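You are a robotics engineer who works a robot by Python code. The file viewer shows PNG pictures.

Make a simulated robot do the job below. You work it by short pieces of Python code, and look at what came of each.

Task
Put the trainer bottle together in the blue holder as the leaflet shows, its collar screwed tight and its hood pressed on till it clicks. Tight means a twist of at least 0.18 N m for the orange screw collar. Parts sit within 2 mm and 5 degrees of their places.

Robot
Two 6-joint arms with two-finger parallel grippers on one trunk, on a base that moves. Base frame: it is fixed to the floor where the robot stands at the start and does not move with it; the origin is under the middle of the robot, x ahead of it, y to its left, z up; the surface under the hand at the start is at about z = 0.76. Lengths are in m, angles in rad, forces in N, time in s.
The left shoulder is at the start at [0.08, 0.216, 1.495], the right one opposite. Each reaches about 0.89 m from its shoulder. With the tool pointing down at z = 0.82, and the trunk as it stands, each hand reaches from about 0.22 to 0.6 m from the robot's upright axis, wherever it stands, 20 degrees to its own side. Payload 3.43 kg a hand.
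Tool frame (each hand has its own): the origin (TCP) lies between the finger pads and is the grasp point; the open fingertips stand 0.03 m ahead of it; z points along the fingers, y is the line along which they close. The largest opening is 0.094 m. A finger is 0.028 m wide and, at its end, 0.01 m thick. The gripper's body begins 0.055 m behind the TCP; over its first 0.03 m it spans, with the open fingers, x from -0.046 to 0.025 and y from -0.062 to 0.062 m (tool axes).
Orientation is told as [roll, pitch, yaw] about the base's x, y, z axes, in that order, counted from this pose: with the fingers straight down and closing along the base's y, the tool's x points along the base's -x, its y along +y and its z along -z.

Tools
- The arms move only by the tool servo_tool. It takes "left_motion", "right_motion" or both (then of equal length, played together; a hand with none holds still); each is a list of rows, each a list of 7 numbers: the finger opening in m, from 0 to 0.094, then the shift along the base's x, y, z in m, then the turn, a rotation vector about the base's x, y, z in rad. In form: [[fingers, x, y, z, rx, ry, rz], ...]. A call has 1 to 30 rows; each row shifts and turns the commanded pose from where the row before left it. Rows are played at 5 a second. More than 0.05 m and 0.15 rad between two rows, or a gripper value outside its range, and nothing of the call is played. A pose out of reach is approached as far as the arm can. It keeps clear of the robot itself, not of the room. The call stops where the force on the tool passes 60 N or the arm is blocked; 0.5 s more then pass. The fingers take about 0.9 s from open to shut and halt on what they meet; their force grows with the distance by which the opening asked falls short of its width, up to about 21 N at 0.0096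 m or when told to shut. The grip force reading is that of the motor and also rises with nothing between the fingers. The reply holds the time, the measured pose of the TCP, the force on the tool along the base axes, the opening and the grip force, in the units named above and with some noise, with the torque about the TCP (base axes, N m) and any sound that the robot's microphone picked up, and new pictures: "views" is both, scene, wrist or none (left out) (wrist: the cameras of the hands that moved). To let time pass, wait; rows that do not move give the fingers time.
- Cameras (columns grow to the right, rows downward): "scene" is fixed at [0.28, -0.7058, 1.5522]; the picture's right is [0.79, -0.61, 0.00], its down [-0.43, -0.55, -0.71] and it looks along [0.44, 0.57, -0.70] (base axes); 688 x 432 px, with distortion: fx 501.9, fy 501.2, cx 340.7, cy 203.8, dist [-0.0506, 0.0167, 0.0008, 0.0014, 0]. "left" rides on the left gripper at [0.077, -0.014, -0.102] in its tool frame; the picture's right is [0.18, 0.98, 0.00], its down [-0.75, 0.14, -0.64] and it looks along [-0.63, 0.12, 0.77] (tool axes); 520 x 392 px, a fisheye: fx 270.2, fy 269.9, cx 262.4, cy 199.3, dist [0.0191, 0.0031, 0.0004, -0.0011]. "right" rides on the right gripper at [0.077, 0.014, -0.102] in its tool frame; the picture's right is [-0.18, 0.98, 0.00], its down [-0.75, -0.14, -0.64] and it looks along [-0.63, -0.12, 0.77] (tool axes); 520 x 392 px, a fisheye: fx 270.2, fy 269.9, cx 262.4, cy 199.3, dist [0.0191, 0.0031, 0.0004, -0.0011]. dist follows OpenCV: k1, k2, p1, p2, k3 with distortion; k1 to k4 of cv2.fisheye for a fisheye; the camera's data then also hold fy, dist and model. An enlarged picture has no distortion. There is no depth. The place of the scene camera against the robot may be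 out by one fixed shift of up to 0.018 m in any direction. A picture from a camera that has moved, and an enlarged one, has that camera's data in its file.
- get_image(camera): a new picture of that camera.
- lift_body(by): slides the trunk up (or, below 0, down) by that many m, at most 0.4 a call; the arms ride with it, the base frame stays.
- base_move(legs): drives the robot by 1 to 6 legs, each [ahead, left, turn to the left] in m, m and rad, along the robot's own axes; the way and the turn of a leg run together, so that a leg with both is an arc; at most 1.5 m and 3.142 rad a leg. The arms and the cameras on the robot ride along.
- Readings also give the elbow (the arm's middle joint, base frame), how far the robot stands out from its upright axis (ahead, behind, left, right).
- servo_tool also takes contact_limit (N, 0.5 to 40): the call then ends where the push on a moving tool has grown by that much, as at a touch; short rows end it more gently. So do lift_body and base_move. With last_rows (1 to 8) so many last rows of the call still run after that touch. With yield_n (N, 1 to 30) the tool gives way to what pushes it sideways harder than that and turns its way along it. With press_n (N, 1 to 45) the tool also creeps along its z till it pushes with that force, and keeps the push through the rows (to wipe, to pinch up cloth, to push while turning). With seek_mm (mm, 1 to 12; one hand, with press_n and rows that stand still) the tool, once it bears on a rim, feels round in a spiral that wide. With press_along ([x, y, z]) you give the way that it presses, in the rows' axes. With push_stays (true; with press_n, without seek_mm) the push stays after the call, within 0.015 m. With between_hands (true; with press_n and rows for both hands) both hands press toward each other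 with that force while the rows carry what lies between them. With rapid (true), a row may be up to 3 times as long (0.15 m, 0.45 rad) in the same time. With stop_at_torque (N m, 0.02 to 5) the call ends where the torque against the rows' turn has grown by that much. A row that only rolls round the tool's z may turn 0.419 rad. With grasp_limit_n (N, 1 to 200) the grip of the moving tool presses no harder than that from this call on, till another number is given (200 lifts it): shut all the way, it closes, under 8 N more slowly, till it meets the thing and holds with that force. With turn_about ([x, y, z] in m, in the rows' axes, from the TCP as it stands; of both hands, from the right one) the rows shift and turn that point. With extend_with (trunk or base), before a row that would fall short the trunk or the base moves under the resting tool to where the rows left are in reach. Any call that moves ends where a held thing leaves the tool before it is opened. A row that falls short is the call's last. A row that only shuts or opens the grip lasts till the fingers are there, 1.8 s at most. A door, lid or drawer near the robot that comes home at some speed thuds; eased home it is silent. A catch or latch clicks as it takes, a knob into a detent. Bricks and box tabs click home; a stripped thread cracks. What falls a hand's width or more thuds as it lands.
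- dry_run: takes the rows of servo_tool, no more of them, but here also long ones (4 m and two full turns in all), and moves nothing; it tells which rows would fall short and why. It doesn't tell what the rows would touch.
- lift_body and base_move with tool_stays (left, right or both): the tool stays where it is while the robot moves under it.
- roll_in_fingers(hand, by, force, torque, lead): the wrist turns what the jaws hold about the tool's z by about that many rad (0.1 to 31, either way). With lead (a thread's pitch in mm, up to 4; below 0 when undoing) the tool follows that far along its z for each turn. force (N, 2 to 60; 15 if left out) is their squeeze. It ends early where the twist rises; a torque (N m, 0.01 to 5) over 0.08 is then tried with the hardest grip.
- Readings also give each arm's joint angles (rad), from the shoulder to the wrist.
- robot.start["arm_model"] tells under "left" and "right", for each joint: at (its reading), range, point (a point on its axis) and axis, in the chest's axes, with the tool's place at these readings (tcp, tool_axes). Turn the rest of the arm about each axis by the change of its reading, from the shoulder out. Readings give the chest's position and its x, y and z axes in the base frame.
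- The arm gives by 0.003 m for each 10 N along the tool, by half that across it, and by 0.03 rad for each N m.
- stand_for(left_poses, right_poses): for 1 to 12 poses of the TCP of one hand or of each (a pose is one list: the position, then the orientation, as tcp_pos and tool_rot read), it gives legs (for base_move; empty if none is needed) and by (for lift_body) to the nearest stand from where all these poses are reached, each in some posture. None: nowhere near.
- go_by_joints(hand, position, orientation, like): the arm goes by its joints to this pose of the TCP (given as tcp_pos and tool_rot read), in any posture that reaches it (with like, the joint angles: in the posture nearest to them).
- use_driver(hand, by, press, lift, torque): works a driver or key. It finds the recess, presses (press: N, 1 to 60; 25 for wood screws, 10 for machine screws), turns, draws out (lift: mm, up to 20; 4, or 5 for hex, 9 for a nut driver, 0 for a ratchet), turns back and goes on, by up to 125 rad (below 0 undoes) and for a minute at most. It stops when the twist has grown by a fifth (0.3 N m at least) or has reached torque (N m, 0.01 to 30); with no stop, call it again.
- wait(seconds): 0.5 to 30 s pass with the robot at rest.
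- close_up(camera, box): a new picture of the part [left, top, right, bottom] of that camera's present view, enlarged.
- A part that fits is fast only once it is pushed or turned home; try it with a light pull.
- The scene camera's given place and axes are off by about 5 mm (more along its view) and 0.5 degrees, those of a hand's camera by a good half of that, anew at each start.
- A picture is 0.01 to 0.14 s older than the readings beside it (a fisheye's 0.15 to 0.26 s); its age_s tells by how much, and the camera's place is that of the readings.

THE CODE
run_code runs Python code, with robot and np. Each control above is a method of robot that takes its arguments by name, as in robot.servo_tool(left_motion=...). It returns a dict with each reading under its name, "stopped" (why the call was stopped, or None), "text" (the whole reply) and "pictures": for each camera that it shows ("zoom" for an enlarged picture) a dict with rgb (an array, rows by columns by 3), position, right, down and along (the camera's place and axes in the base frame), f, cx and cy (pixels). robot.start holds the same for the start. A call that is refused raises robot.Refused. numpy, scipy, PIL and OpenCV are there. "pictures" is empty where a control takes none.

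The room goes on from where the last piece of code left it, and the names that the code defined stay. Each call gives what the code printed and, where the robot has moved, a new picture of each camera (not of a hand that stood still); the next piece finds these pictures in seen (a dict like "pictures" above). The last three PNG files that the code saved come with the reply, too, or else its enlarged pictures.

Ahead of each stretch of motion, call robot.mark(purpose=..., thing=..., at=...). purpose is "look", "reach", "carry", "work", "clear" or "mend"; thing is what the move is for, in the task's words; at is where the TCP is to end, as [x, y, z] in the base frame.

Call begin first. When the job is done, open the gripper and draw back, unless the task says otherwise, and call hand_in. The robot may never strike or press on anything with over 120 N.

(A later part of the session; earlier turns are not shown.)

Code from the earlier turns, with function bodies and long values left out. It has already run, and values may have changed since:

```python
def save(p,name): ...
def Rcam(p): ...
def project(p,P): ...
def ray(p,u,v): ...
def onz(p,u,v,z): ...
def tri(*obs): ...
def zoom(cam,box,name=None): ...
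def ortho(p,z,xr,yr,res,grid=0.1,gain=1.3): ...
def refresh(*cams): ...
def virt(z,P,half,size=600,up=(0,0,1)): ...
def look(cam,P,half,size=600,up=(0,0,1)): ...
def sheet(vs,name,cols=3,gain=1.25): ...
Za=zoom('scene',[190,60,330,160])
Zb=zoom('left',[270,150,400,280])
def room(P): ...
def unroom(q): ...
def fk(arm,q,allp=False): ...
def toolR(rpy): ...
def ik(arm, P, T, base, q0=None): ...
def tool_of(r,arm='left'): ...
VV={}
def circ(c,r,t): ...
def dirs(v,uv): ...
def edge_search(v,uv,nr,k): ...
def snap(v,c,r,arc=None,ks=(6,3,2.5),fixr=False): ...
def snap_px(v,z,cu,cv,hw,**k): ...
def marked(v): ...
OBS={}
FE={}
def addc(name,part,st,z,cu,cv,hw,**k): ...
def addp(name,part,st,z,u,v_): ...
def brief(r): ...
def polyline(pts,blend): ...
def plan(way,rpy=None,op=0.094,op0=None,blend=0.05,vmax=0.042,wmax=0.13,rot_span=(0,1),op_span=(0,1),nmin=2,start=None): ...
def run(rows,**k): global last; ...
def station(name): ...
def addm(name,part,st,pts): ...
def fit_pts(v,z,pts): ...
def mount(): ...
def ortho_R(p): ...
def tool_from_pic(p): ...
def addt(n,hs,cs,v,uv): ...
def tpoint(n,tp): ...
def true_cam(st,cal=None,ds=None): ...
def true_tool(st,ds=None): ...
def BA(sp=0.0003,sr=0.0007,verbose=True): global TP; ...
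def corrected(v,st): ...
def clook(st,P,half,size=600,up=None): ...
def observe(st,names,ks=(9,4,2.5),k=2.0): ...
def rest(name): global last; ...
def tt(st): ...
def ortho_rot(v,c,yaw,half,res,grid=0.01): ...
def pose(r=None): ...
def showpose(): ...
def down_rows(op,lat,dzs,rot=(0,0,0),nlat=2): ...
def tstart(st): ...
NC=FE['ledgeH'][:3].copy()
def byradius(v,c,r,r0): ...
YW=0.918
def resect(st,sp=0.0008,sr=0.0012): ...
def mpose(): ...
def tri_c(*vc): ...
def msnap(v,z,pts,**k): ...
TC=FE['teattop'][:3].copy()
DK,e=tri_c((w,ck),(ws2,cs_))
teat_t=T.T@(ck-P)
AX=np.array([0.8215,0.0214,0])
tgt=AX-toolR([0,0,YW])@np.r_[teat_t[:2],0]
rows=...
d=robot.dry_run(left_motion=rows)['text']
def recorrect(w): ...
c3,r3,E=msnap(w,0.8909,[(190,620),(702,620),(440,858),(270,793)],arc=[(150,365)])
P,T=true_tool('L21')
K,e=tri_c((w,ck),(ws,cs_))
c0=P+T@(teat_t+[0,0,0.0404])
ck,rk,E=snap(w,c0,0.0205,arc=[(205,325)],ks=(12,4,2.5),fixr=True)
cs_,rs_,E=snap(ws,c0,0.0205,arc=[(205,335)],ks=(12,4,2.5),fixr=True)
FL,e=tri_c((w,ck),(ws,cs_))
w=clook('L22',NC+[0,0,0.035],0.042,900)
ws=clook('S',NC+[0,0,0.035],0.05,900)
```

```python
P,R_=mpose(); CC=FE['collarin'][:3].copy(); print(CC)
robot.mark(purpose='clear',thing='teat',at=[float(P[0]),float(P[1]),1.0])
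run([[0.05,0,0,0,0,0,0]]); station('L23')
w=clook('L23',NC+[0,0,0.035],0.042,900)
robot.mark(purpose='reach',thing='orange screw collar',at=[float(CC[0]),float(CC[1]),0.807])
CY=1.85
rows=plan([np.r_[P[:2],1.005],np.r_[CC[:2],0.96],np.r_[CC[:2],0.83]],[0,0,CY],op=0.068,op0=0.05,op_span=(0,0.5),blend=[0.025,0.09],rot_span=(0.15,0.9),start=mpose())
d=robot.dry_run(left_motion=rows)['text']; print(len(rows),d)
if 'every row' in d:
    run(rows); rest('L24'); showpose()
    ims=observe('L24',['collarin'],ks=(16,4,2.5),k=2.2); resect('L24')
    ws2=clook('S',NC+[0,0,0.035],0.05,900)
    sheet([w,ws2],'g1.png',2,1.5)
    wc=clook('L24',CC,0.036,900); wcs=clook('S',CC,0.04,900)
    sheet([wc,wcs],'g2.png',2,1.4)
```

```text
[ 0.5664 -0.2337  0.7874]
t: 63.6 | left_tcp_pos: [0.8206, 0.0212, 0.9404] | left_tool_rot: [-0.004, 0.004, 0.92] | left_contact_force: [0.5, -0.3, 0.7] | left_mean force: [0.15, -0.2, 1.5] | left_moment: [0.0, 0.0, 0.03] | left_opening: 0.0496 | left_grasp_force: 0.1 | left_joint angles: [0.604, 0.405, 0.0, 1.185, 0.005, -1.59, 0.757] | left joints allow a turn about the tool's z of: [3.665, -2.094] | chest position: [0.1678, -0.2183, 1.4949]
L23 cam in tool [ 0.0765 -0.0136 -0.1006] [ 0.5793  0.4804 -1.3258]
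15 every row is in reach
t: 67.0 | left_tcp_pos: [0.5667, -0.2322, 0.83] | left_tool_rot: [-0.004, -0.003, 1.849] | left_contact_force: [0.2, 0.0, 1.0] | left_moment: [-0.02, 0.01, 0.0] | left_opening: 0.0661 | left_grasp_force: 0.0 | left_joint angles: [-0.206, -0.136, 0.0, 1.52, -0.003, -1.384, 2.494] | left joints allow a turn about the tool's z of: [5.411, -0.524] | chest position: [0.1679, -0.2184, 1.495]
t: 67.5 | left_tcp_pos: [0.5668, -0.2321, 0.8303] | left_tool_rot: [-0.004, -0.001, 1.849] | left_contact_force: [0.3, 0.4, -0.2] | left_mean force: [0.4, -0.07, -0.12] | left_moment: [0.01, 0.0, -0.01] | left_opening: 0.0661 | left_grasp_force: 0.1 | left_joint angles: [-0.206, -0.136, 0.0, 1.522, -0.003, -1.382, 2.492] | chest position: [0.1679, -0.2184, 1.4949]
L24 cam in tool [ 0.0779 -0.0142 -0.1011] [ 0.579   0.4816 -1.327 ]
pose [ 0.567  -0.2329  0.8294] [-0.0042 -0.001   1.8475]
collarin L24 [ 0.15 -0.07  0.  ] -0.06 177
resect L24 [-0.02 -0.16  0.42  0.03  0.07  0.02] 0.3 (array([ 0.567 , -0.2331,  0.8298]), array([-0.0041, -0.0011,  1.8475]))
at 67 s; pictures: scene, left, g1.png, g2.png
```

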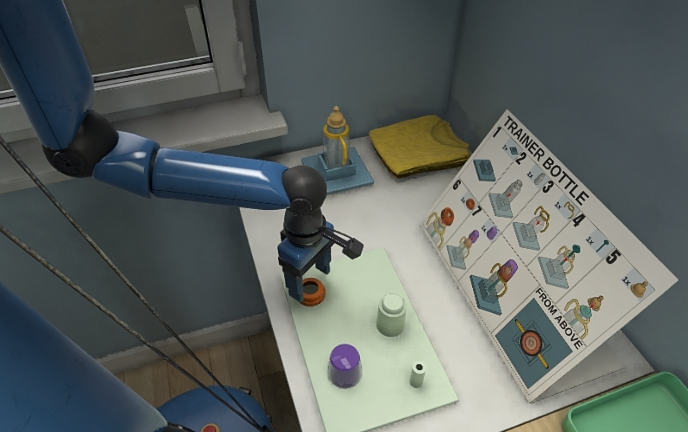

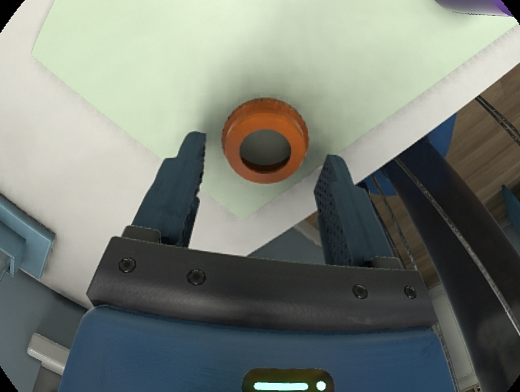

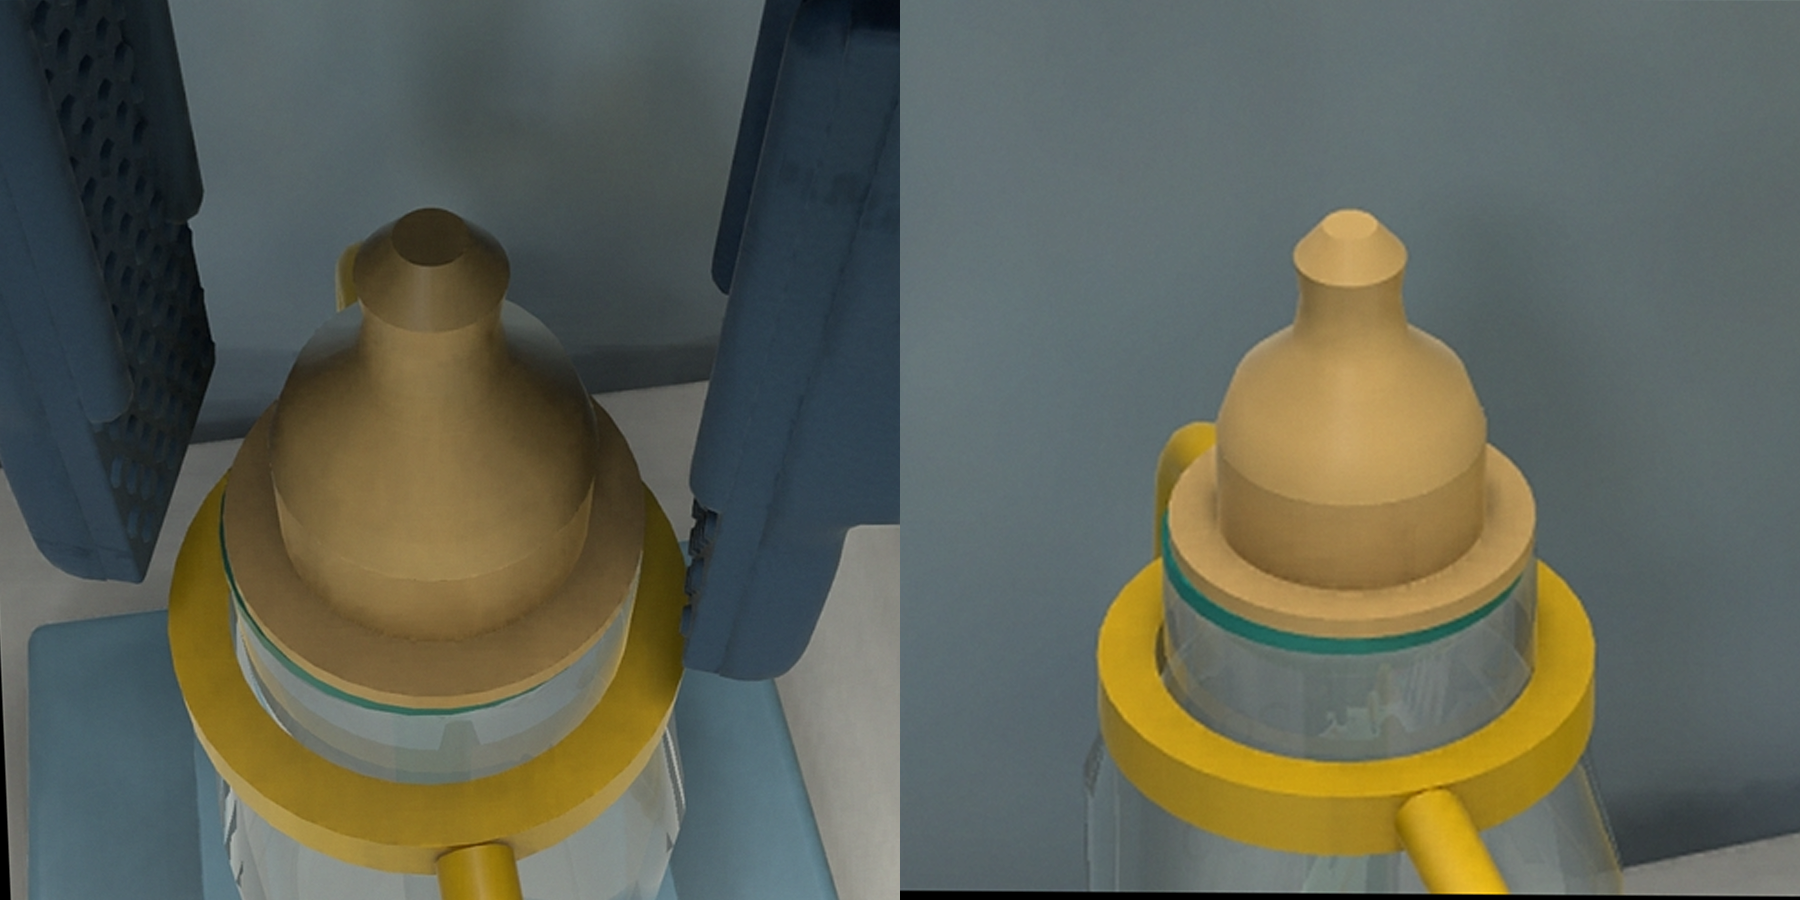

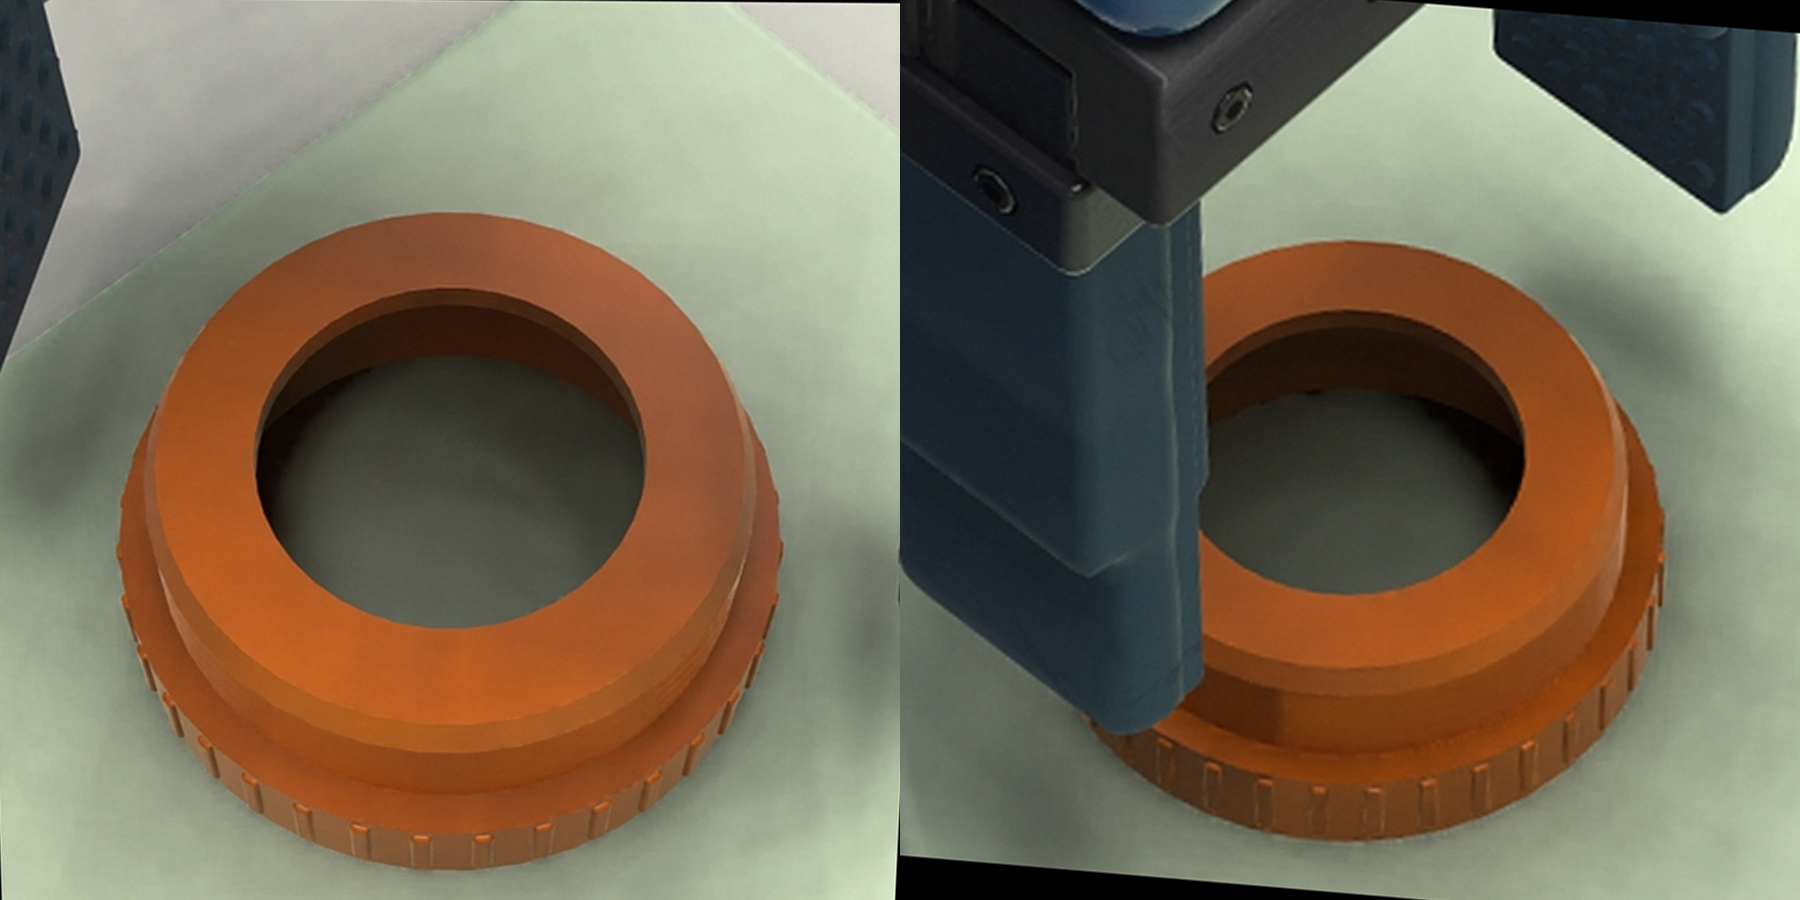

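```python
def profile(C,*obs):
    A=[];b=[]
    for v,u_,v_ in obs:
        o,d=ray(v,u_,v_); D=np.linalg.norm(C[:2]-o[:2]); m=d[2]/np.linalg.norm(d[:2])
        A.append([m,1]); b.append(o[2]+m*D)   # z = oz + m*(D-r)
    return np.linalg.lstsq(np.array(A),np.array(b),rcond=None)[0]
w0=corrected(VV['collar','L0'],'L0')
w19=None
for n,a,b in (('hole',628,594),('top',724,666),('chamfer',753,695),('step in',795,755),('step out',835,783),('bottom',870,843),('far inner bottom',355,389),('plate',305,326)):
    o,d=ray(wcs,450,b); D=np.linalg.norm(CC[:2]-o[:2]); m=d[2]/np.linalg.norm(d[:2])
    rr={'hole':.0157,'top':.0237,'chamfer':.025,'step in':.025,'step out':.028,'bottom':.028,'far inner bottom':-.022,'plate':-.0157}[n]
    print(n,profile(CC,(wc,450,a),(wcs,450,b)),'z at assumed r',rr,round(o[2]+m*(D-rr),4))
c3,r3,E=snap(ws2,FE['ringH'][:3],0.028,arc=[(150,390)]); print('ring S',c3,r3); FE['ringH'][:2]=c3[:2]
c3,r3,E=msnap(w,0.8909,[(168,610),(685,660),(430,847),(250,780)],arc=[(150,345)]); OBS['ringH','L23']=('c',dirs(w['nom'],E)); resect('L23'); w=recorrect(w)
ck,rk,E=msnap(w,0.948,[(392,238),(469,238),(431,208),(431,267)]); cs_,rs_,E=msnap(ws2,0.948,[(423,224),(478,224),(450,209),(450,239)],ks=(2,)); TT_,e=tri_c((w,ck),(ws2,cs_)); print('tip',TT_,e,ck,cs_)
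ck,rk,E=msnap(w,0.9093,[(224,510),(644,510),(433,697),(290,642)],arc=[(150,390)]); cs_,rs_,E=msnap(ws2,0.9093,[(268,512),(635,512),(452,620)],arc=[(150,390)]); TF,e=tri_c((w,ck),(ws2,cs_)); print('flange',TF,e,ck,cs_,rk,rs_)
Za_=corrected(Za,'S'); Zb_=corrected(Zb,'L0')
for n,o in dict(sill_wall=((Za_,436,225),(Zb_,868-688,358)),reveal=((Za_,386,230),(Zb_,906-688,328))).items(): print(n,room(tri(*o)[0]))
print(room(NC))
```

```text
hole [0.0155 0.787 ] z at assumed r 0.0157 0.7873
top [0.0235 0.7874] z at assumed r 0.0237 0.7877
chamfer [0.0248 0.7847] z at assumed r 0.025 0.7851
step in [0.0245 0.7752] z at assumed r 0.025 0.7759
step out [0.0281 0.776 ] z at assumed r 0.028 0.7759
bottom [0.0275 0.7658] z at assumed r 0.028 0.7665
far inner bottom [-0.0227  0.766 ] z at assumed r -0.022 0.7669
plate [-0.0153  0.7854] z at assumed r -0.0157 0.7848
ring S [0.8211 0.0213 0.8909] 0.027972101337015557
resect L23 [ 1.36 -0.48  0.07 -0.06 -0.36 -0.21] 2.1 (array([0.8216, 0.0215, 0.9391]), array([-0.004 ,  0.0043,  0.9197]))
tip [0.8217 0.0209 0.9481] 0.19 [0.8217 0.0211 0.948 ] [0.8218 0.0209 0.948 ]
flange [0.8216 0.0207 0.9098] 0.05 [0.8217 0.021  0.9093] [0.822  0.0212 0.9093] 0.02060627025528563 0.020506639525163295
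sill_wall [0.6729 0.4156 0.8755]
reveal [0.6446 0.4142 0.8795]
[0.7701 0.2876 0.8829]
at 67 s; pictures: none, as the robot has not moved
```

```python
G=np.r_[CC[:2],0.8075]
run(plan([G],[0,0,CY],op=0.062,op0=0.068,vmax=0.012,start=tstart('L24')))
run([[0,0,0,0,0,0,0]]); station('L25'); showpose()
wc=clook('L25',CC,0.038,900); wcs=clook('S',CC,0.04,900)
ck,rk,E=snap(wc,CC,0.0157,ks=(20,5,2.5)); cs_,rs_,E2=snap(wcs,CC,0.0157,ks=(12,4,2.5),fixr=True); print(ck,rk,len(E),cs_,len(E2))
sheet([marked(wc),marked(wcs)],'g2.png',2,1.4)
```

```text
t: 68.4 | left_tcp_pos: [0.5655, -0.2335, 0.808] | left_tool_rot: [0.003, 0.006, 1.849] | left_contact_force: [0.1, -0.3, -0.4] | left_moment: [0.03, -0.03, -0.02] | left_opening: 0.0619 | left_grasp_force: 0.1 | left_joint angles: [-0.206, -0.115, 0.0, 1.429, 0.005, -1.311, 2.491] | left joints allow a turn about the tool's z of: [5.411, -0.524] | chest position: [0.1677, -0.2182, 1.495]
t: 69.5 | left_tcp_pos: [0.5649, -0.2343, 0.8082] | left_tool_rot: [0.002, 0.005, 1.856] | left_contact_force: [0.1, 0.2, -0.6] | left_mean force: [-0.11, 0.22, 0.27] | left_moment: [0.0, -0.01, 0.02] | left_opening: 0.0489 | left_grasp_force: 20.5 | left_joint angles: [-0.208, -0.115, 0.0, 1.428, 0.005, -1.311, 2.501] | left joints allow a turn about the tool's z of: [5.411, -0.524] | chest position: [0.1679, -0.2183, 1.4949]
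L25 cam in tool [ 0.0785 -0.0149 -0.1018] [ 0.5799  0.4817 -1.3262]
pose [ 0.5658 -0.2355  0.8081] [0.0022 0.0043 1.8552]
[ 0.5653 -0.2341  0.7874] 0.015784997857319835 179 [ 0.5655 -0.234   0.7874] 119
at 70 s; pictures: scene, left, g2.png
```

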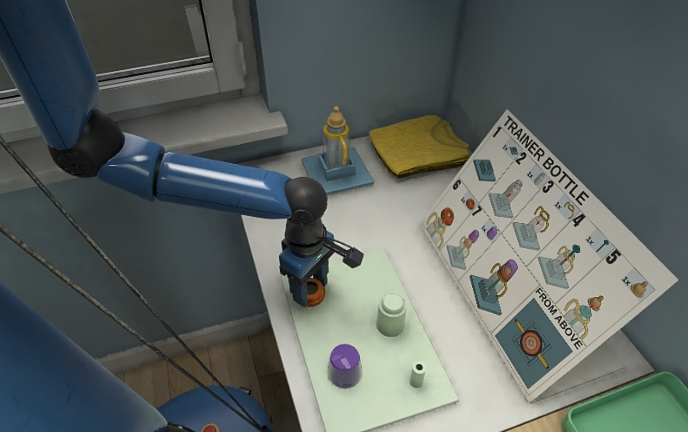

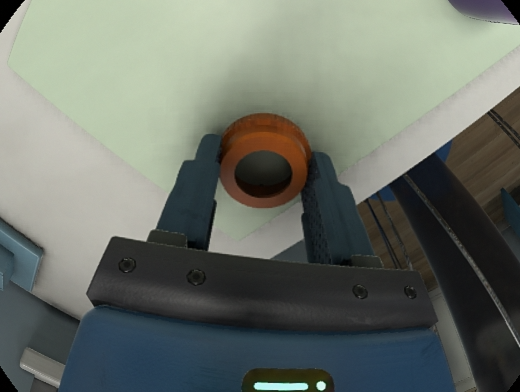

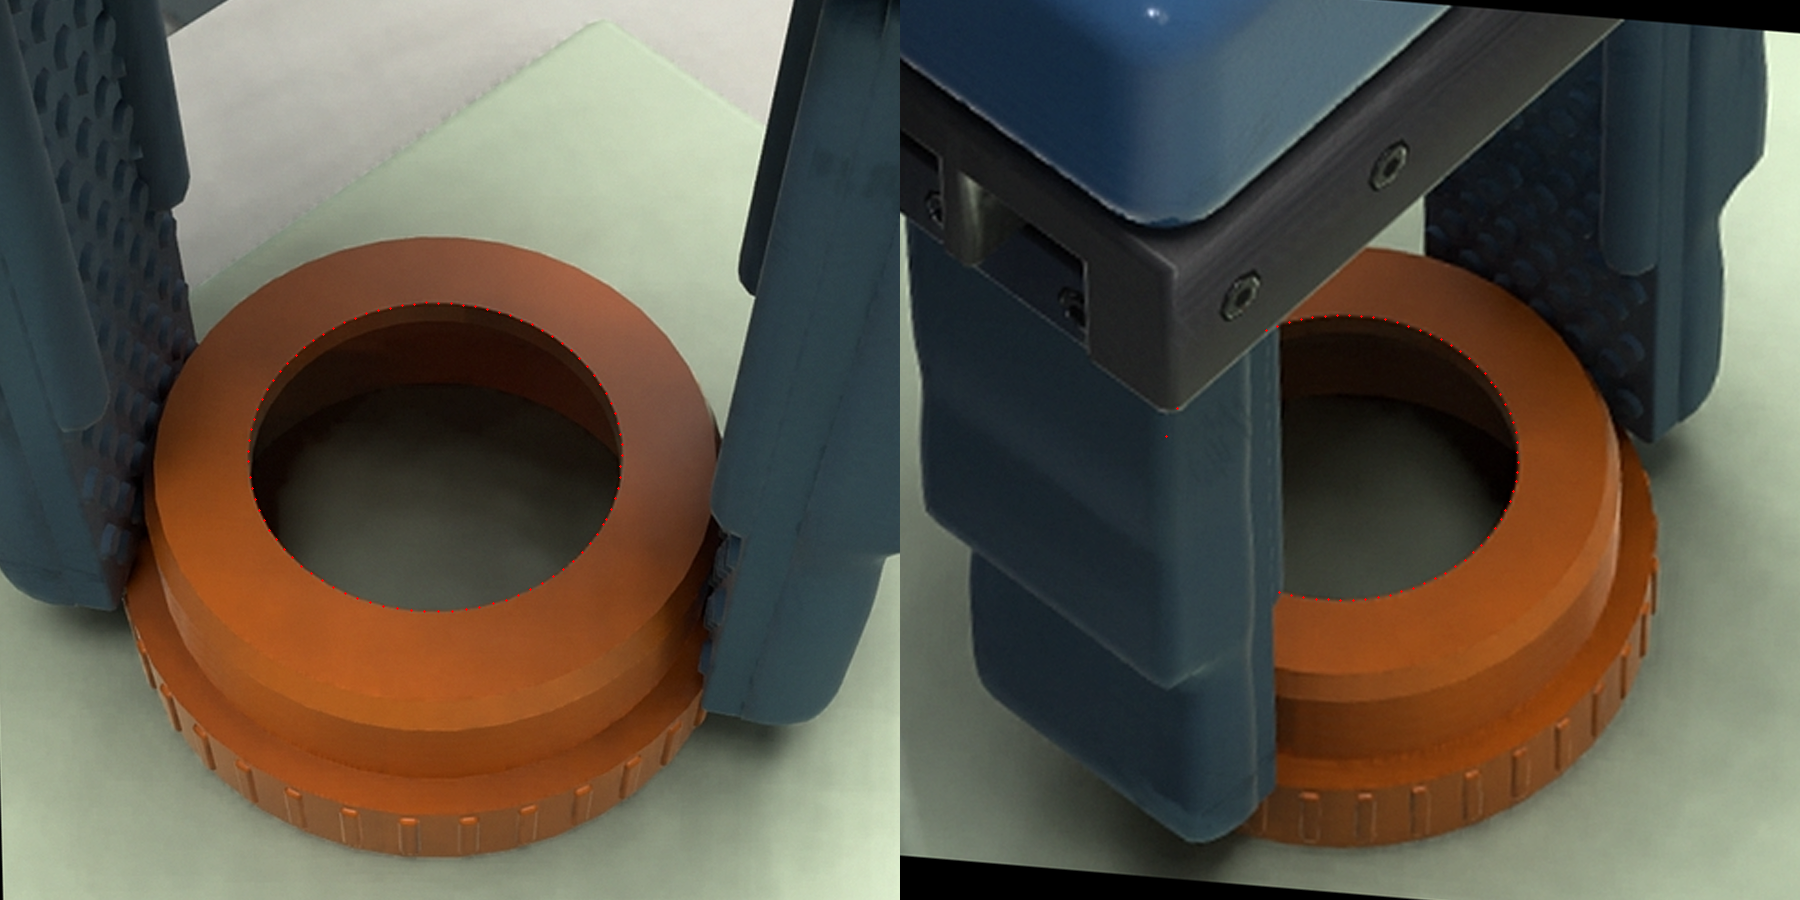

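```python
P,T=true_tool('L25'); col_t=T.T@(byradius(wc,ck,rk,FE['collarin'][3])-P); print(T.T@(ck-P),col_t)
CY2=2.85; AX=np.array([0.8216,0.0211,0]); tgt=AX-toolR([0,0,CY2])@np.r_[col_t[0],0,0]
robot.mark(purpose='carry',thing='orange screw collar',at=[float(tgt[0]),float(tgt[1]),0.937])
rows=plan([np.r_[P[:2],0.97],np.r_[tgt[:2],1.025],np.r_[tgt[:2],0.956]],[0,0,CY2],op=0,blend=[0.13,0.025],rot_span=(0.08,0.85),start=mpose())
d=robot.dry_run(left_motion=rows)['text']; print(len(rows),d)
if 'every row' in d:
    run(rows); rest('L26'); showpose()
    w=clook('L26',NC+[0,0,0.045],0.044,900); ws=clook('S',NC+[0,0,0.035],0.05,900)
    sheet([w,ws],'g1.png',2,1.5)
```

```text
[-0.0016  0.0001  0.0207] [-0.0012 -0.      0.0201]
16 every row is in reach
t: 73.1 | left_tcp_pos: [0.8243, 0.0226, 0.9568] | left_tool_rot: [-0.002, -0.008, 2.848] | left_contact_force: [-0.1, 0.6, 0.3] | left_moment: [0.03, -0.01, 0.0] | left_opening: 0.0489 | left_grasp_force: 21.3 | left_joint angles: [0.599, 0.421, 0.0, 1.213, -0.003, -1.641, 2.69] | left joints allow a turn about the tool's z of: [5.585, -0.175] | chest position: [0.1677, -0.2184, 1.495]
t: 73.6 | left_tcp_pos: [0.8245, 0.0226, 0.957] | left_tool_rot: [-0.002, -0.008, 2.848] | left_contact_force: [-0.5, 0.4, -0.2] | left_mean force: [-0.06, -0.37, -0.08] | left_moment: [-0.01, 0.0, 0.02] | left_opening: 0.0489 | left_grasp_force: 20.8 | left_joint angles: [0.599, 0.421, 0.0, 1.215, -0.003, -1.641, 2.69] | chest position: [0.1679, -0.2183, 1.4949]
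L26 cam in tool [ 0.0773 -0.0148 -0.1013] [ 0.5797  0.4792 -1.3252]
pose [0.825  0.0227 0.9562] [-0.001 -0.007  2.849]
at 74 s; pictures: scene, left, g1.png
```

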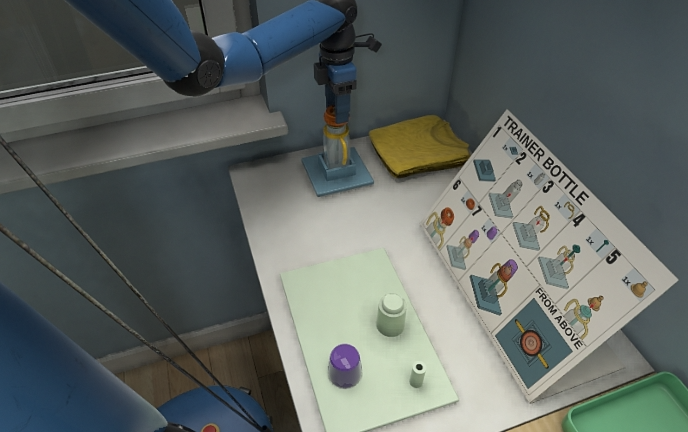

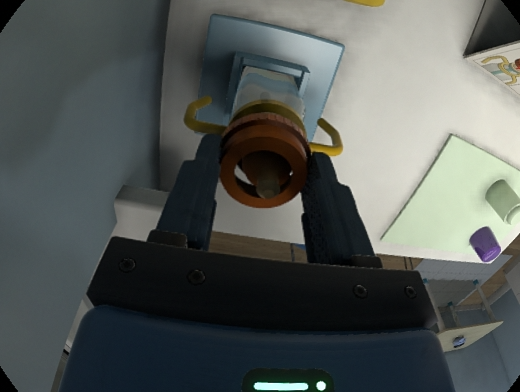

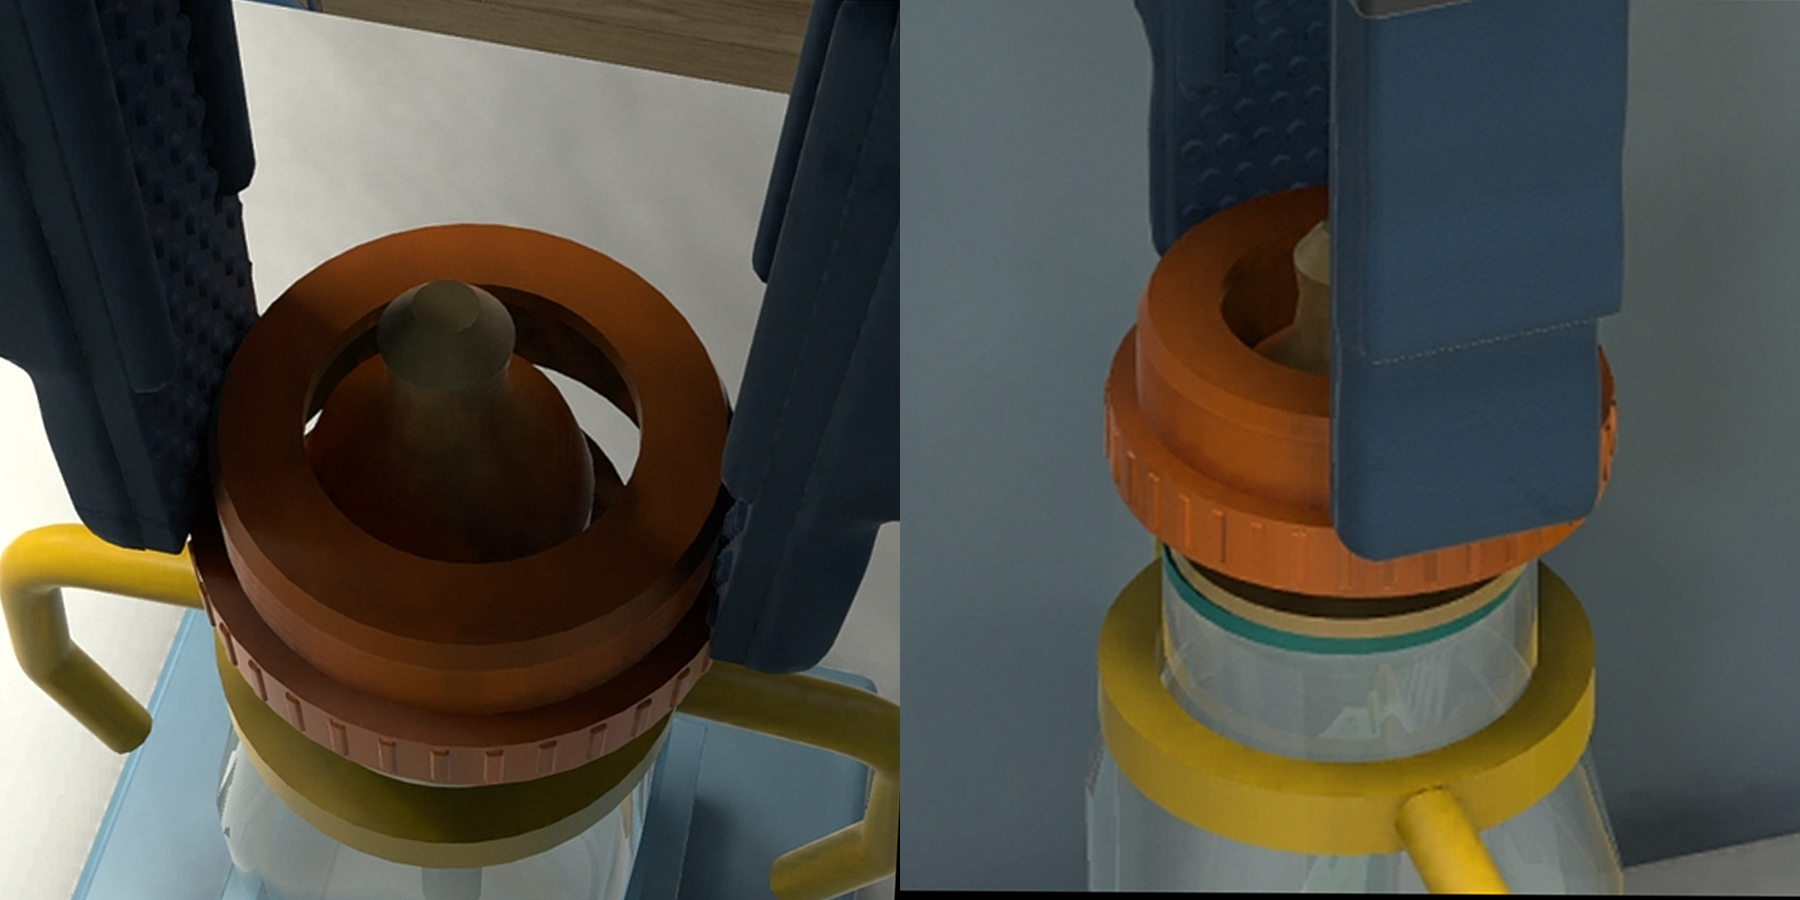

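```python
FE['tipH']=np.r_[TT_,0.003]
c3,r3,E=msnap(w,0.8909,[(215,640),(450,843),(300,790),(600,790)],arc=[(190,330)]); OBS['ringH','L26']=('c',dirs(w['nom'],E)); print(c3,r3,len(E))
ck,rk,E=msnap(w,0.948,[(411,306),(480,306),(446,280),(446,332)],ks=(2,)); OBS['tipH','L26']=('c',dirs(w['nom'],E)); print(ck,rk,len(E))
resect('L26'); w=recorrect(w); P,T=true_tool('L26'); c0=P+T@col_t
ck,rk,E=msnap(w,c0[2],[(303,425),(642,425),(472,563),(520,290)]); print('hole',ck,rk,len(E),T.T@(ck-P))
cs_,rs_,E=snap(ws,ck,0.0157,arc=[(105,255)],ks=(6,3),fixr=True); print('hole S',cs_,len(E)); print(tri_c((w,ck),(ws,cs_)))
cb1,rb1,E=snap(w,ck-[0,0,0.0205],0.028,arc=[(200,330)],ks=(6,3)); cb2,rb2,E=snap(ws,ck-[0,0,0.0205],0.028,arc=[(180,360)],ks=(6,3)); print('bottom',cb1,rb1,cb2,rb2,tri_c((w,cb1),(ws,cb2)))
sheet([marked(w),marked(ws)],'g1.png',2,1.6)
```

```text
[0.8202 0.0216 0.8909] 0.02792406144550065 68
[0.8201 0.021  0.948 ] 0.003023173318101816 143
resect L26 [ 0.74  0.32 -0.94 -3.38  0.11 -0.04] 8.5 (array([0.8257, 0.0227, 0.9553]), array([ 0.0023, -0.0062,  2.8489]))
hole [0.8244 0.0231 0.9352] 0.015795223837319714 152 [-0.0012 -0.      0.0201]
hole S [0.8255 0.0239 0.9352] 61
(array([0.8249, 0.023 , 0.9359]), 0.06)
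bottom [0.8245 0.0231 0.9147] 0.02783501087248945 [0.8254 0.0238 0.9147] 0.02800977577423414 (array([0.8249, 0.023 , 0.9153]), 0.04)
at 74 s; pictures: g1.png
```

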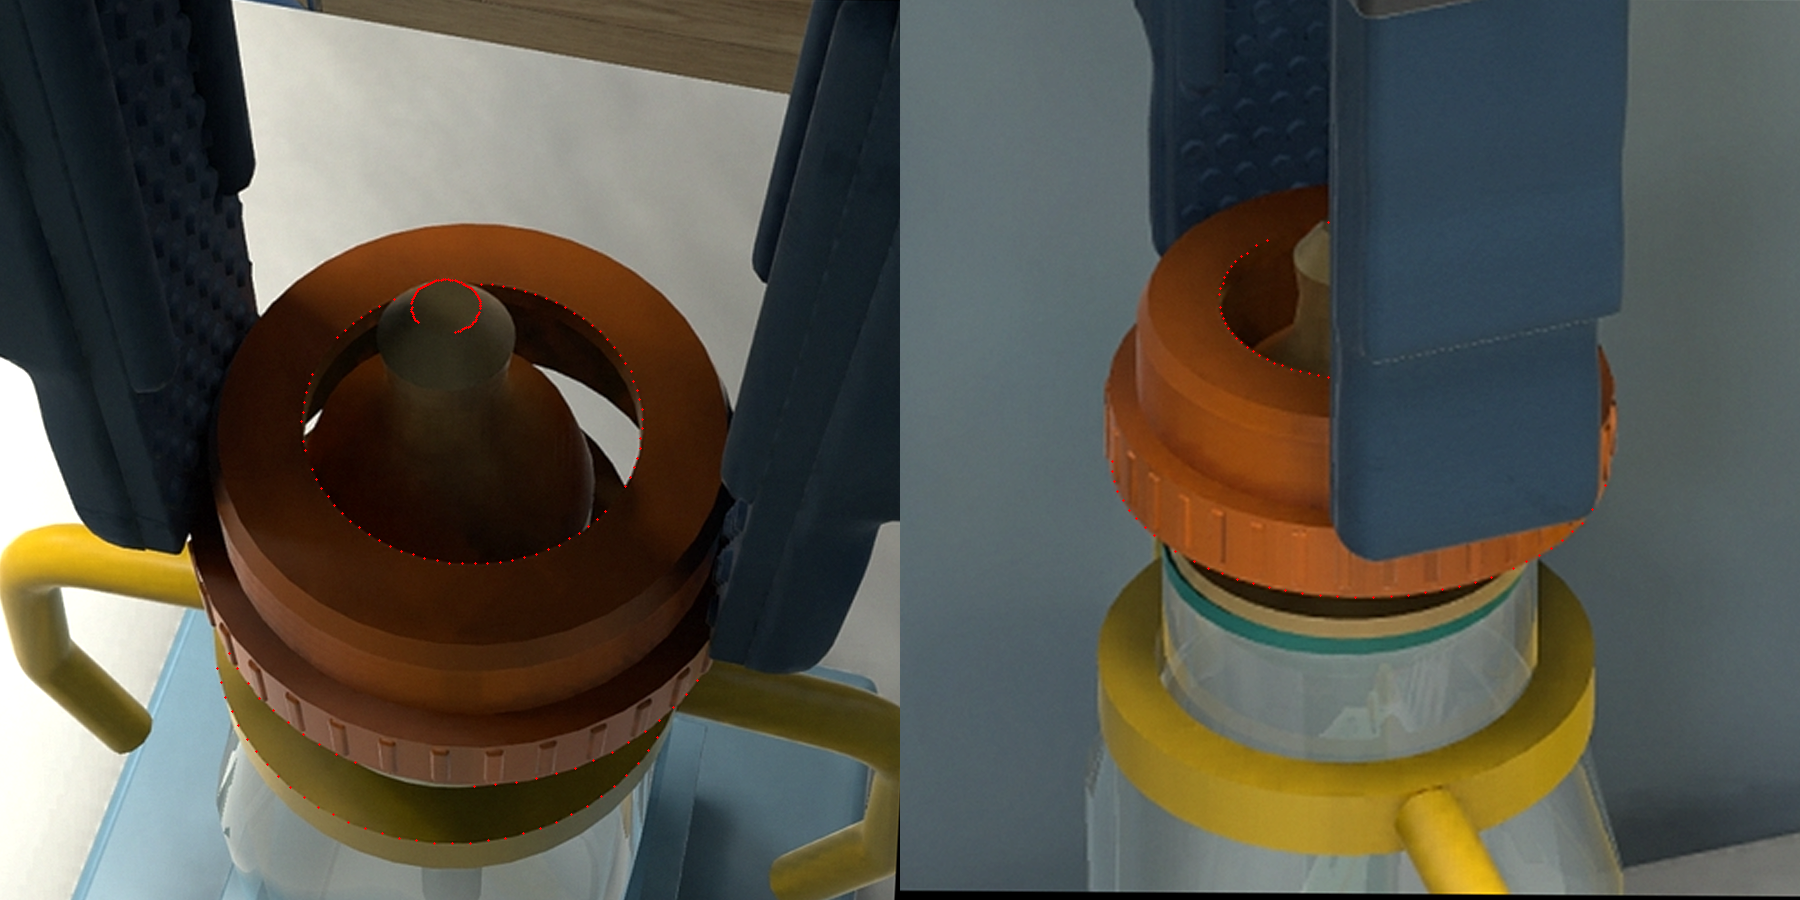

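```python
run(down_rows(0,np.array([-0.0031,-0.0018,0]),[0.001,0.001,0.001],rot=(-0.002,-0.004,0)))
rest('L27'); showpose()
def collar_meas(st,show='g1.png'):
    global w,ws
    w=clook(st,NC+[0,0,0.04],0.044,900); ws=clook('S',NC+[0,0,0.03],0.05,900)
    c3,r3,E=snap(ws,FE['ringH'][:3],0.028,arc=[(195,345)],ks=(8,3)); print('ring S',c3,round(r3,5),len(E))
    P,T=true_tool(st); c0=P+T@col_t
    ck,rk,E=snap(w,c0,0.0158,arc=[(140,400)],ks=(6,3)); print('hole',ck,round(rk,5),len(E),T.T@(ck-P))
    kt,rt,E=snap(w,TT_,0.003,ks=(14,8,4,2),fixr=True); print('tip (hand cam)',kt,len(E))
    cb2,rb2,E=snap(ws,ck-[0,0,0.0205],0.028,arc=[(185,355)],ks=(12,5,3)); print('bottom S',cb2,round(rb2,5),len(E))
    sheet([marked(w),marked(ws)],show,2,1.6)
collar_meas('L27')
```

```text
t: 74.5 | left_tcp_pos: [0.8205, 0.0201, 0.9529] | left_tool_rot: [0.004, 0.001, 2.849] | left_contact_force: [-0.6, 0.1, 0.6] | left_moment: [0.0, -0.05, 0.03] | left_opening: 0.0489 | left_grasp_force: 20.8 | left_joint angles: [0.599, 0.403, 0.0, 1.229, 0.003, -1.632, 2.691] | left joints allow a turn about the tool's z of: [5.585, -0.175] | chest position: [0.168, -0.2183, 1.495]
t: 75.0 | left_tcp_pos: [0.8205, 0.0202, 0.9531] | left_tool_rot: [0.004, 0.001, 2.849] | left_contact_force: [0.0, -0.2, -0.1] | left_mean force: [-0.31, 0.19, -0.58] | left_moment: [-0.01, 0.02, -0.03] | left_opening: 0.0489 | left_grasp_force: 20.9 | left_joint angles: [0.599, 0.403, 0.0, 1.229, 0.003, -1.632, 2.691] | chest position: [0.1679, -0.2183, 1.4949]
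L27 cam in tool [ 0.0789 -0.016  -0.101 ] [ 0.5802  0.484  -1.3221]
pose [0.8225 0.0213 0.9523] [ 0.002  -0.002   2.8512]
ring S [0.8212 0.0213 0.8909] 0.02802 60
hole [0.8214 0.0217 0.9322] 0.01575 125 [-0.0012 -0.      0.0201]
tip (hand cam) [0.8219 0.0218 0.9481] 139
bottom S [0.8209 0.0205 0.9117] 0.02799 76
at 75 s; pictures: scene, left, g1.png
```

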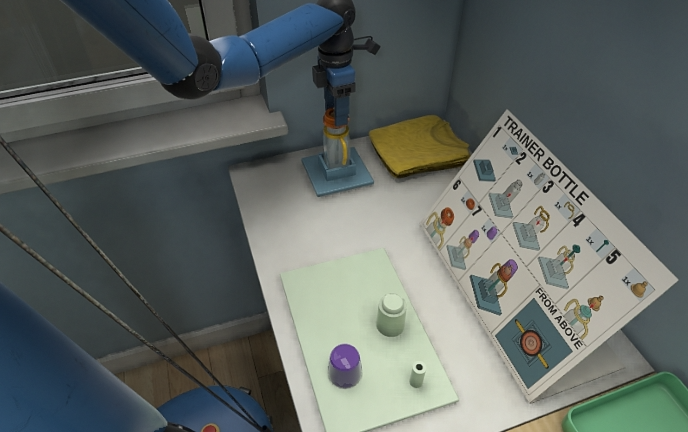

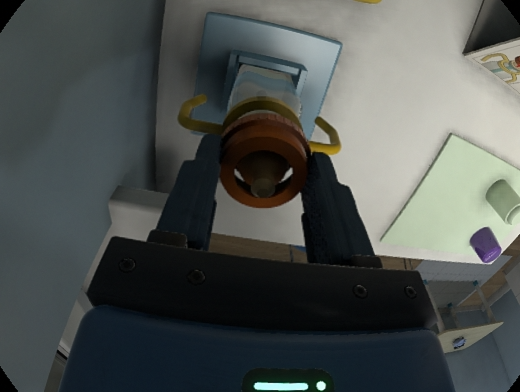

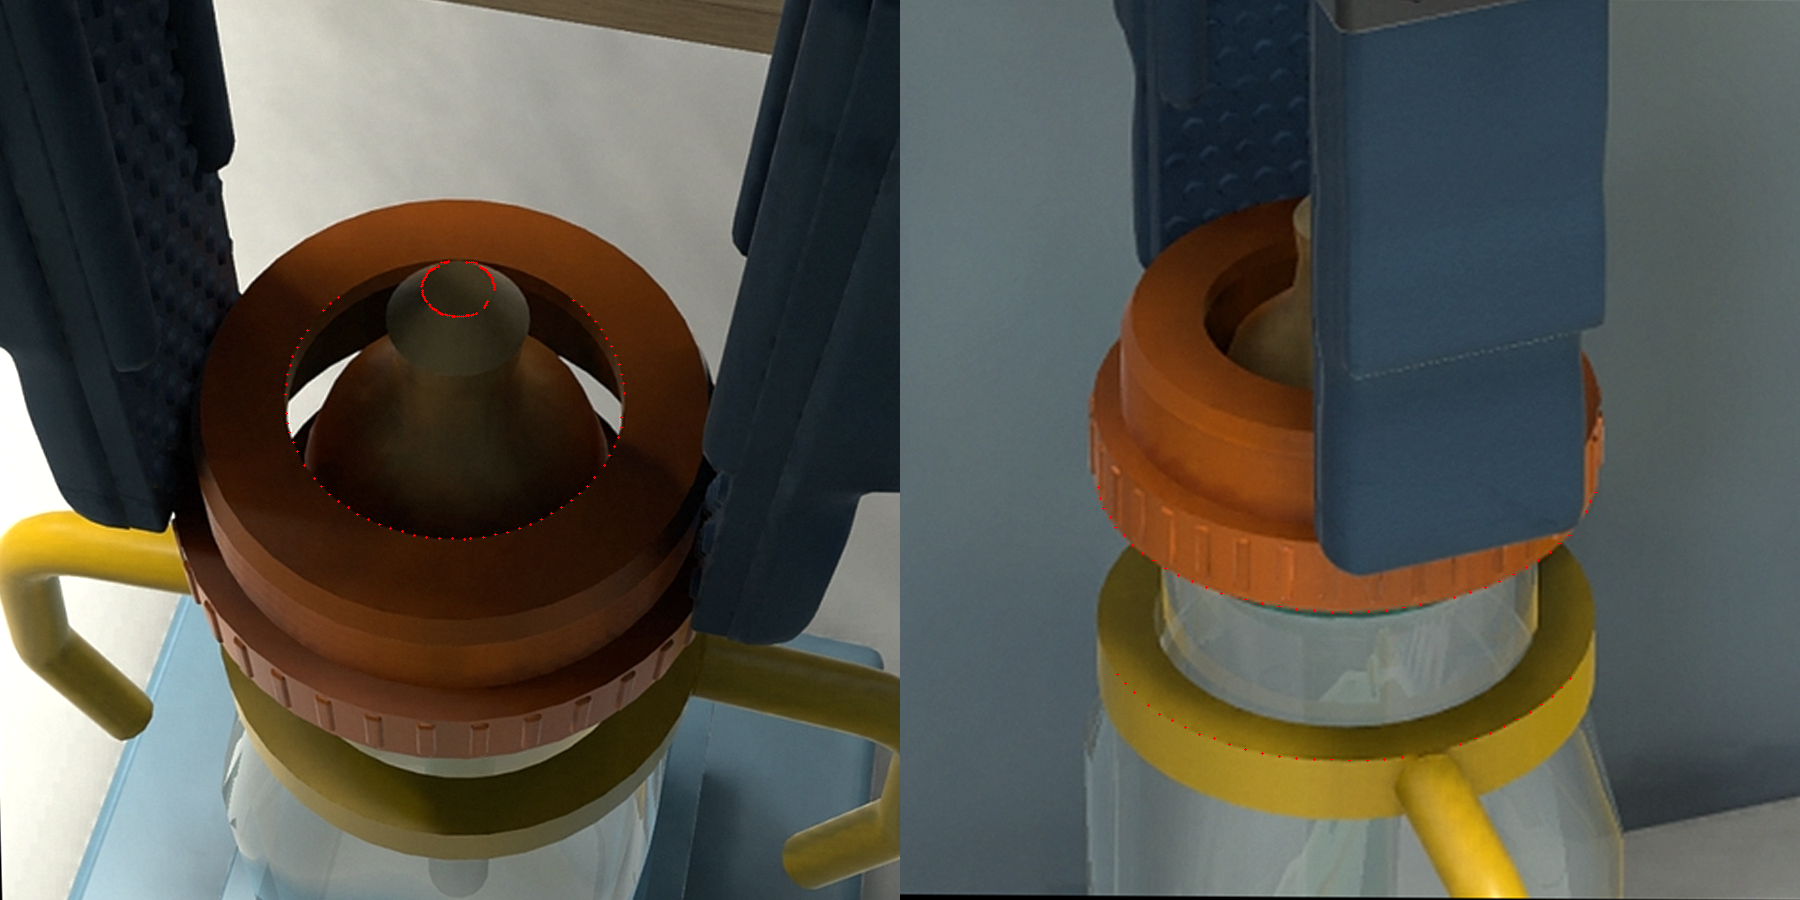

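```python
run(down_rows(0,np.array([0.0004,0.0003,0]),[0.002]*5+[0.0015]*7),contact_limit=3.5)
rest('L28'); showpose(); collar_meas('L28')
```

```text
t: 77.6 | left_tcp_pos: [0.8226, 0.0206, 0.9396] | left_tool_rot: [0.003, 0.0, 2.849] | left_contact_force: [-0.5, 0.7, 0.9] | left_moment: [0.05, -0.01, 0.01] | left_opening: 0.0489 | left_grasp_force: 20.8 | left_joint angles: [0.597, 0.408, 0.0, 1.178, 0.0, -1.588, 2.691] | left joints allow a turn about the tool's z of: [5.585, -0.175] | chest position: [0.1681, -0.2181, 1.4949] | stopped in row 11 (left hand): the force on the tool changed by as much as was asked; the commanded pose now lies on the row's line, as far along as the tool got
t: 78.1 | left_tcp_pos: [0.8224, 0.0206, 0.9396] | left_tool_rot: [0.003, 0.001, 2.849] | left_contact_force: [-0.5, 0.5, 0.7] | left_mean force: [-0.11, 0.94, 0.83] | left_moment: [0.07, 0.01, -0.06] | left_opening: 0.0489 | left_grasp_force: 21.3 | left_joint angles: [0.597, 0.407, 0.0, 1.18, 0.0, -1.587, 2.691] | chest position: [0.1679, -0.2182, 1.495]
L28 cam in tool [ 0.0759 -0.0137 -0.1013] [ 0.5796  0.4829 -1.325 ]
pose [0.821  0.0204 0.939 ] [ 0.002  -0.0005  2.8489]
ring S [0.8205 0.0203 0.8909] 0.02787 65
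hole [0.8198 0.0206 0.9189] 0.01578 95 [-0.0012  0.      0.0201]
tip (hand cam) [0.8206 0.0217 0.9481] 51
bottom S [0.8203 0.0197 0.8984] 0.02792 78
at 78 s; pictures: scene, left, g1.png
```

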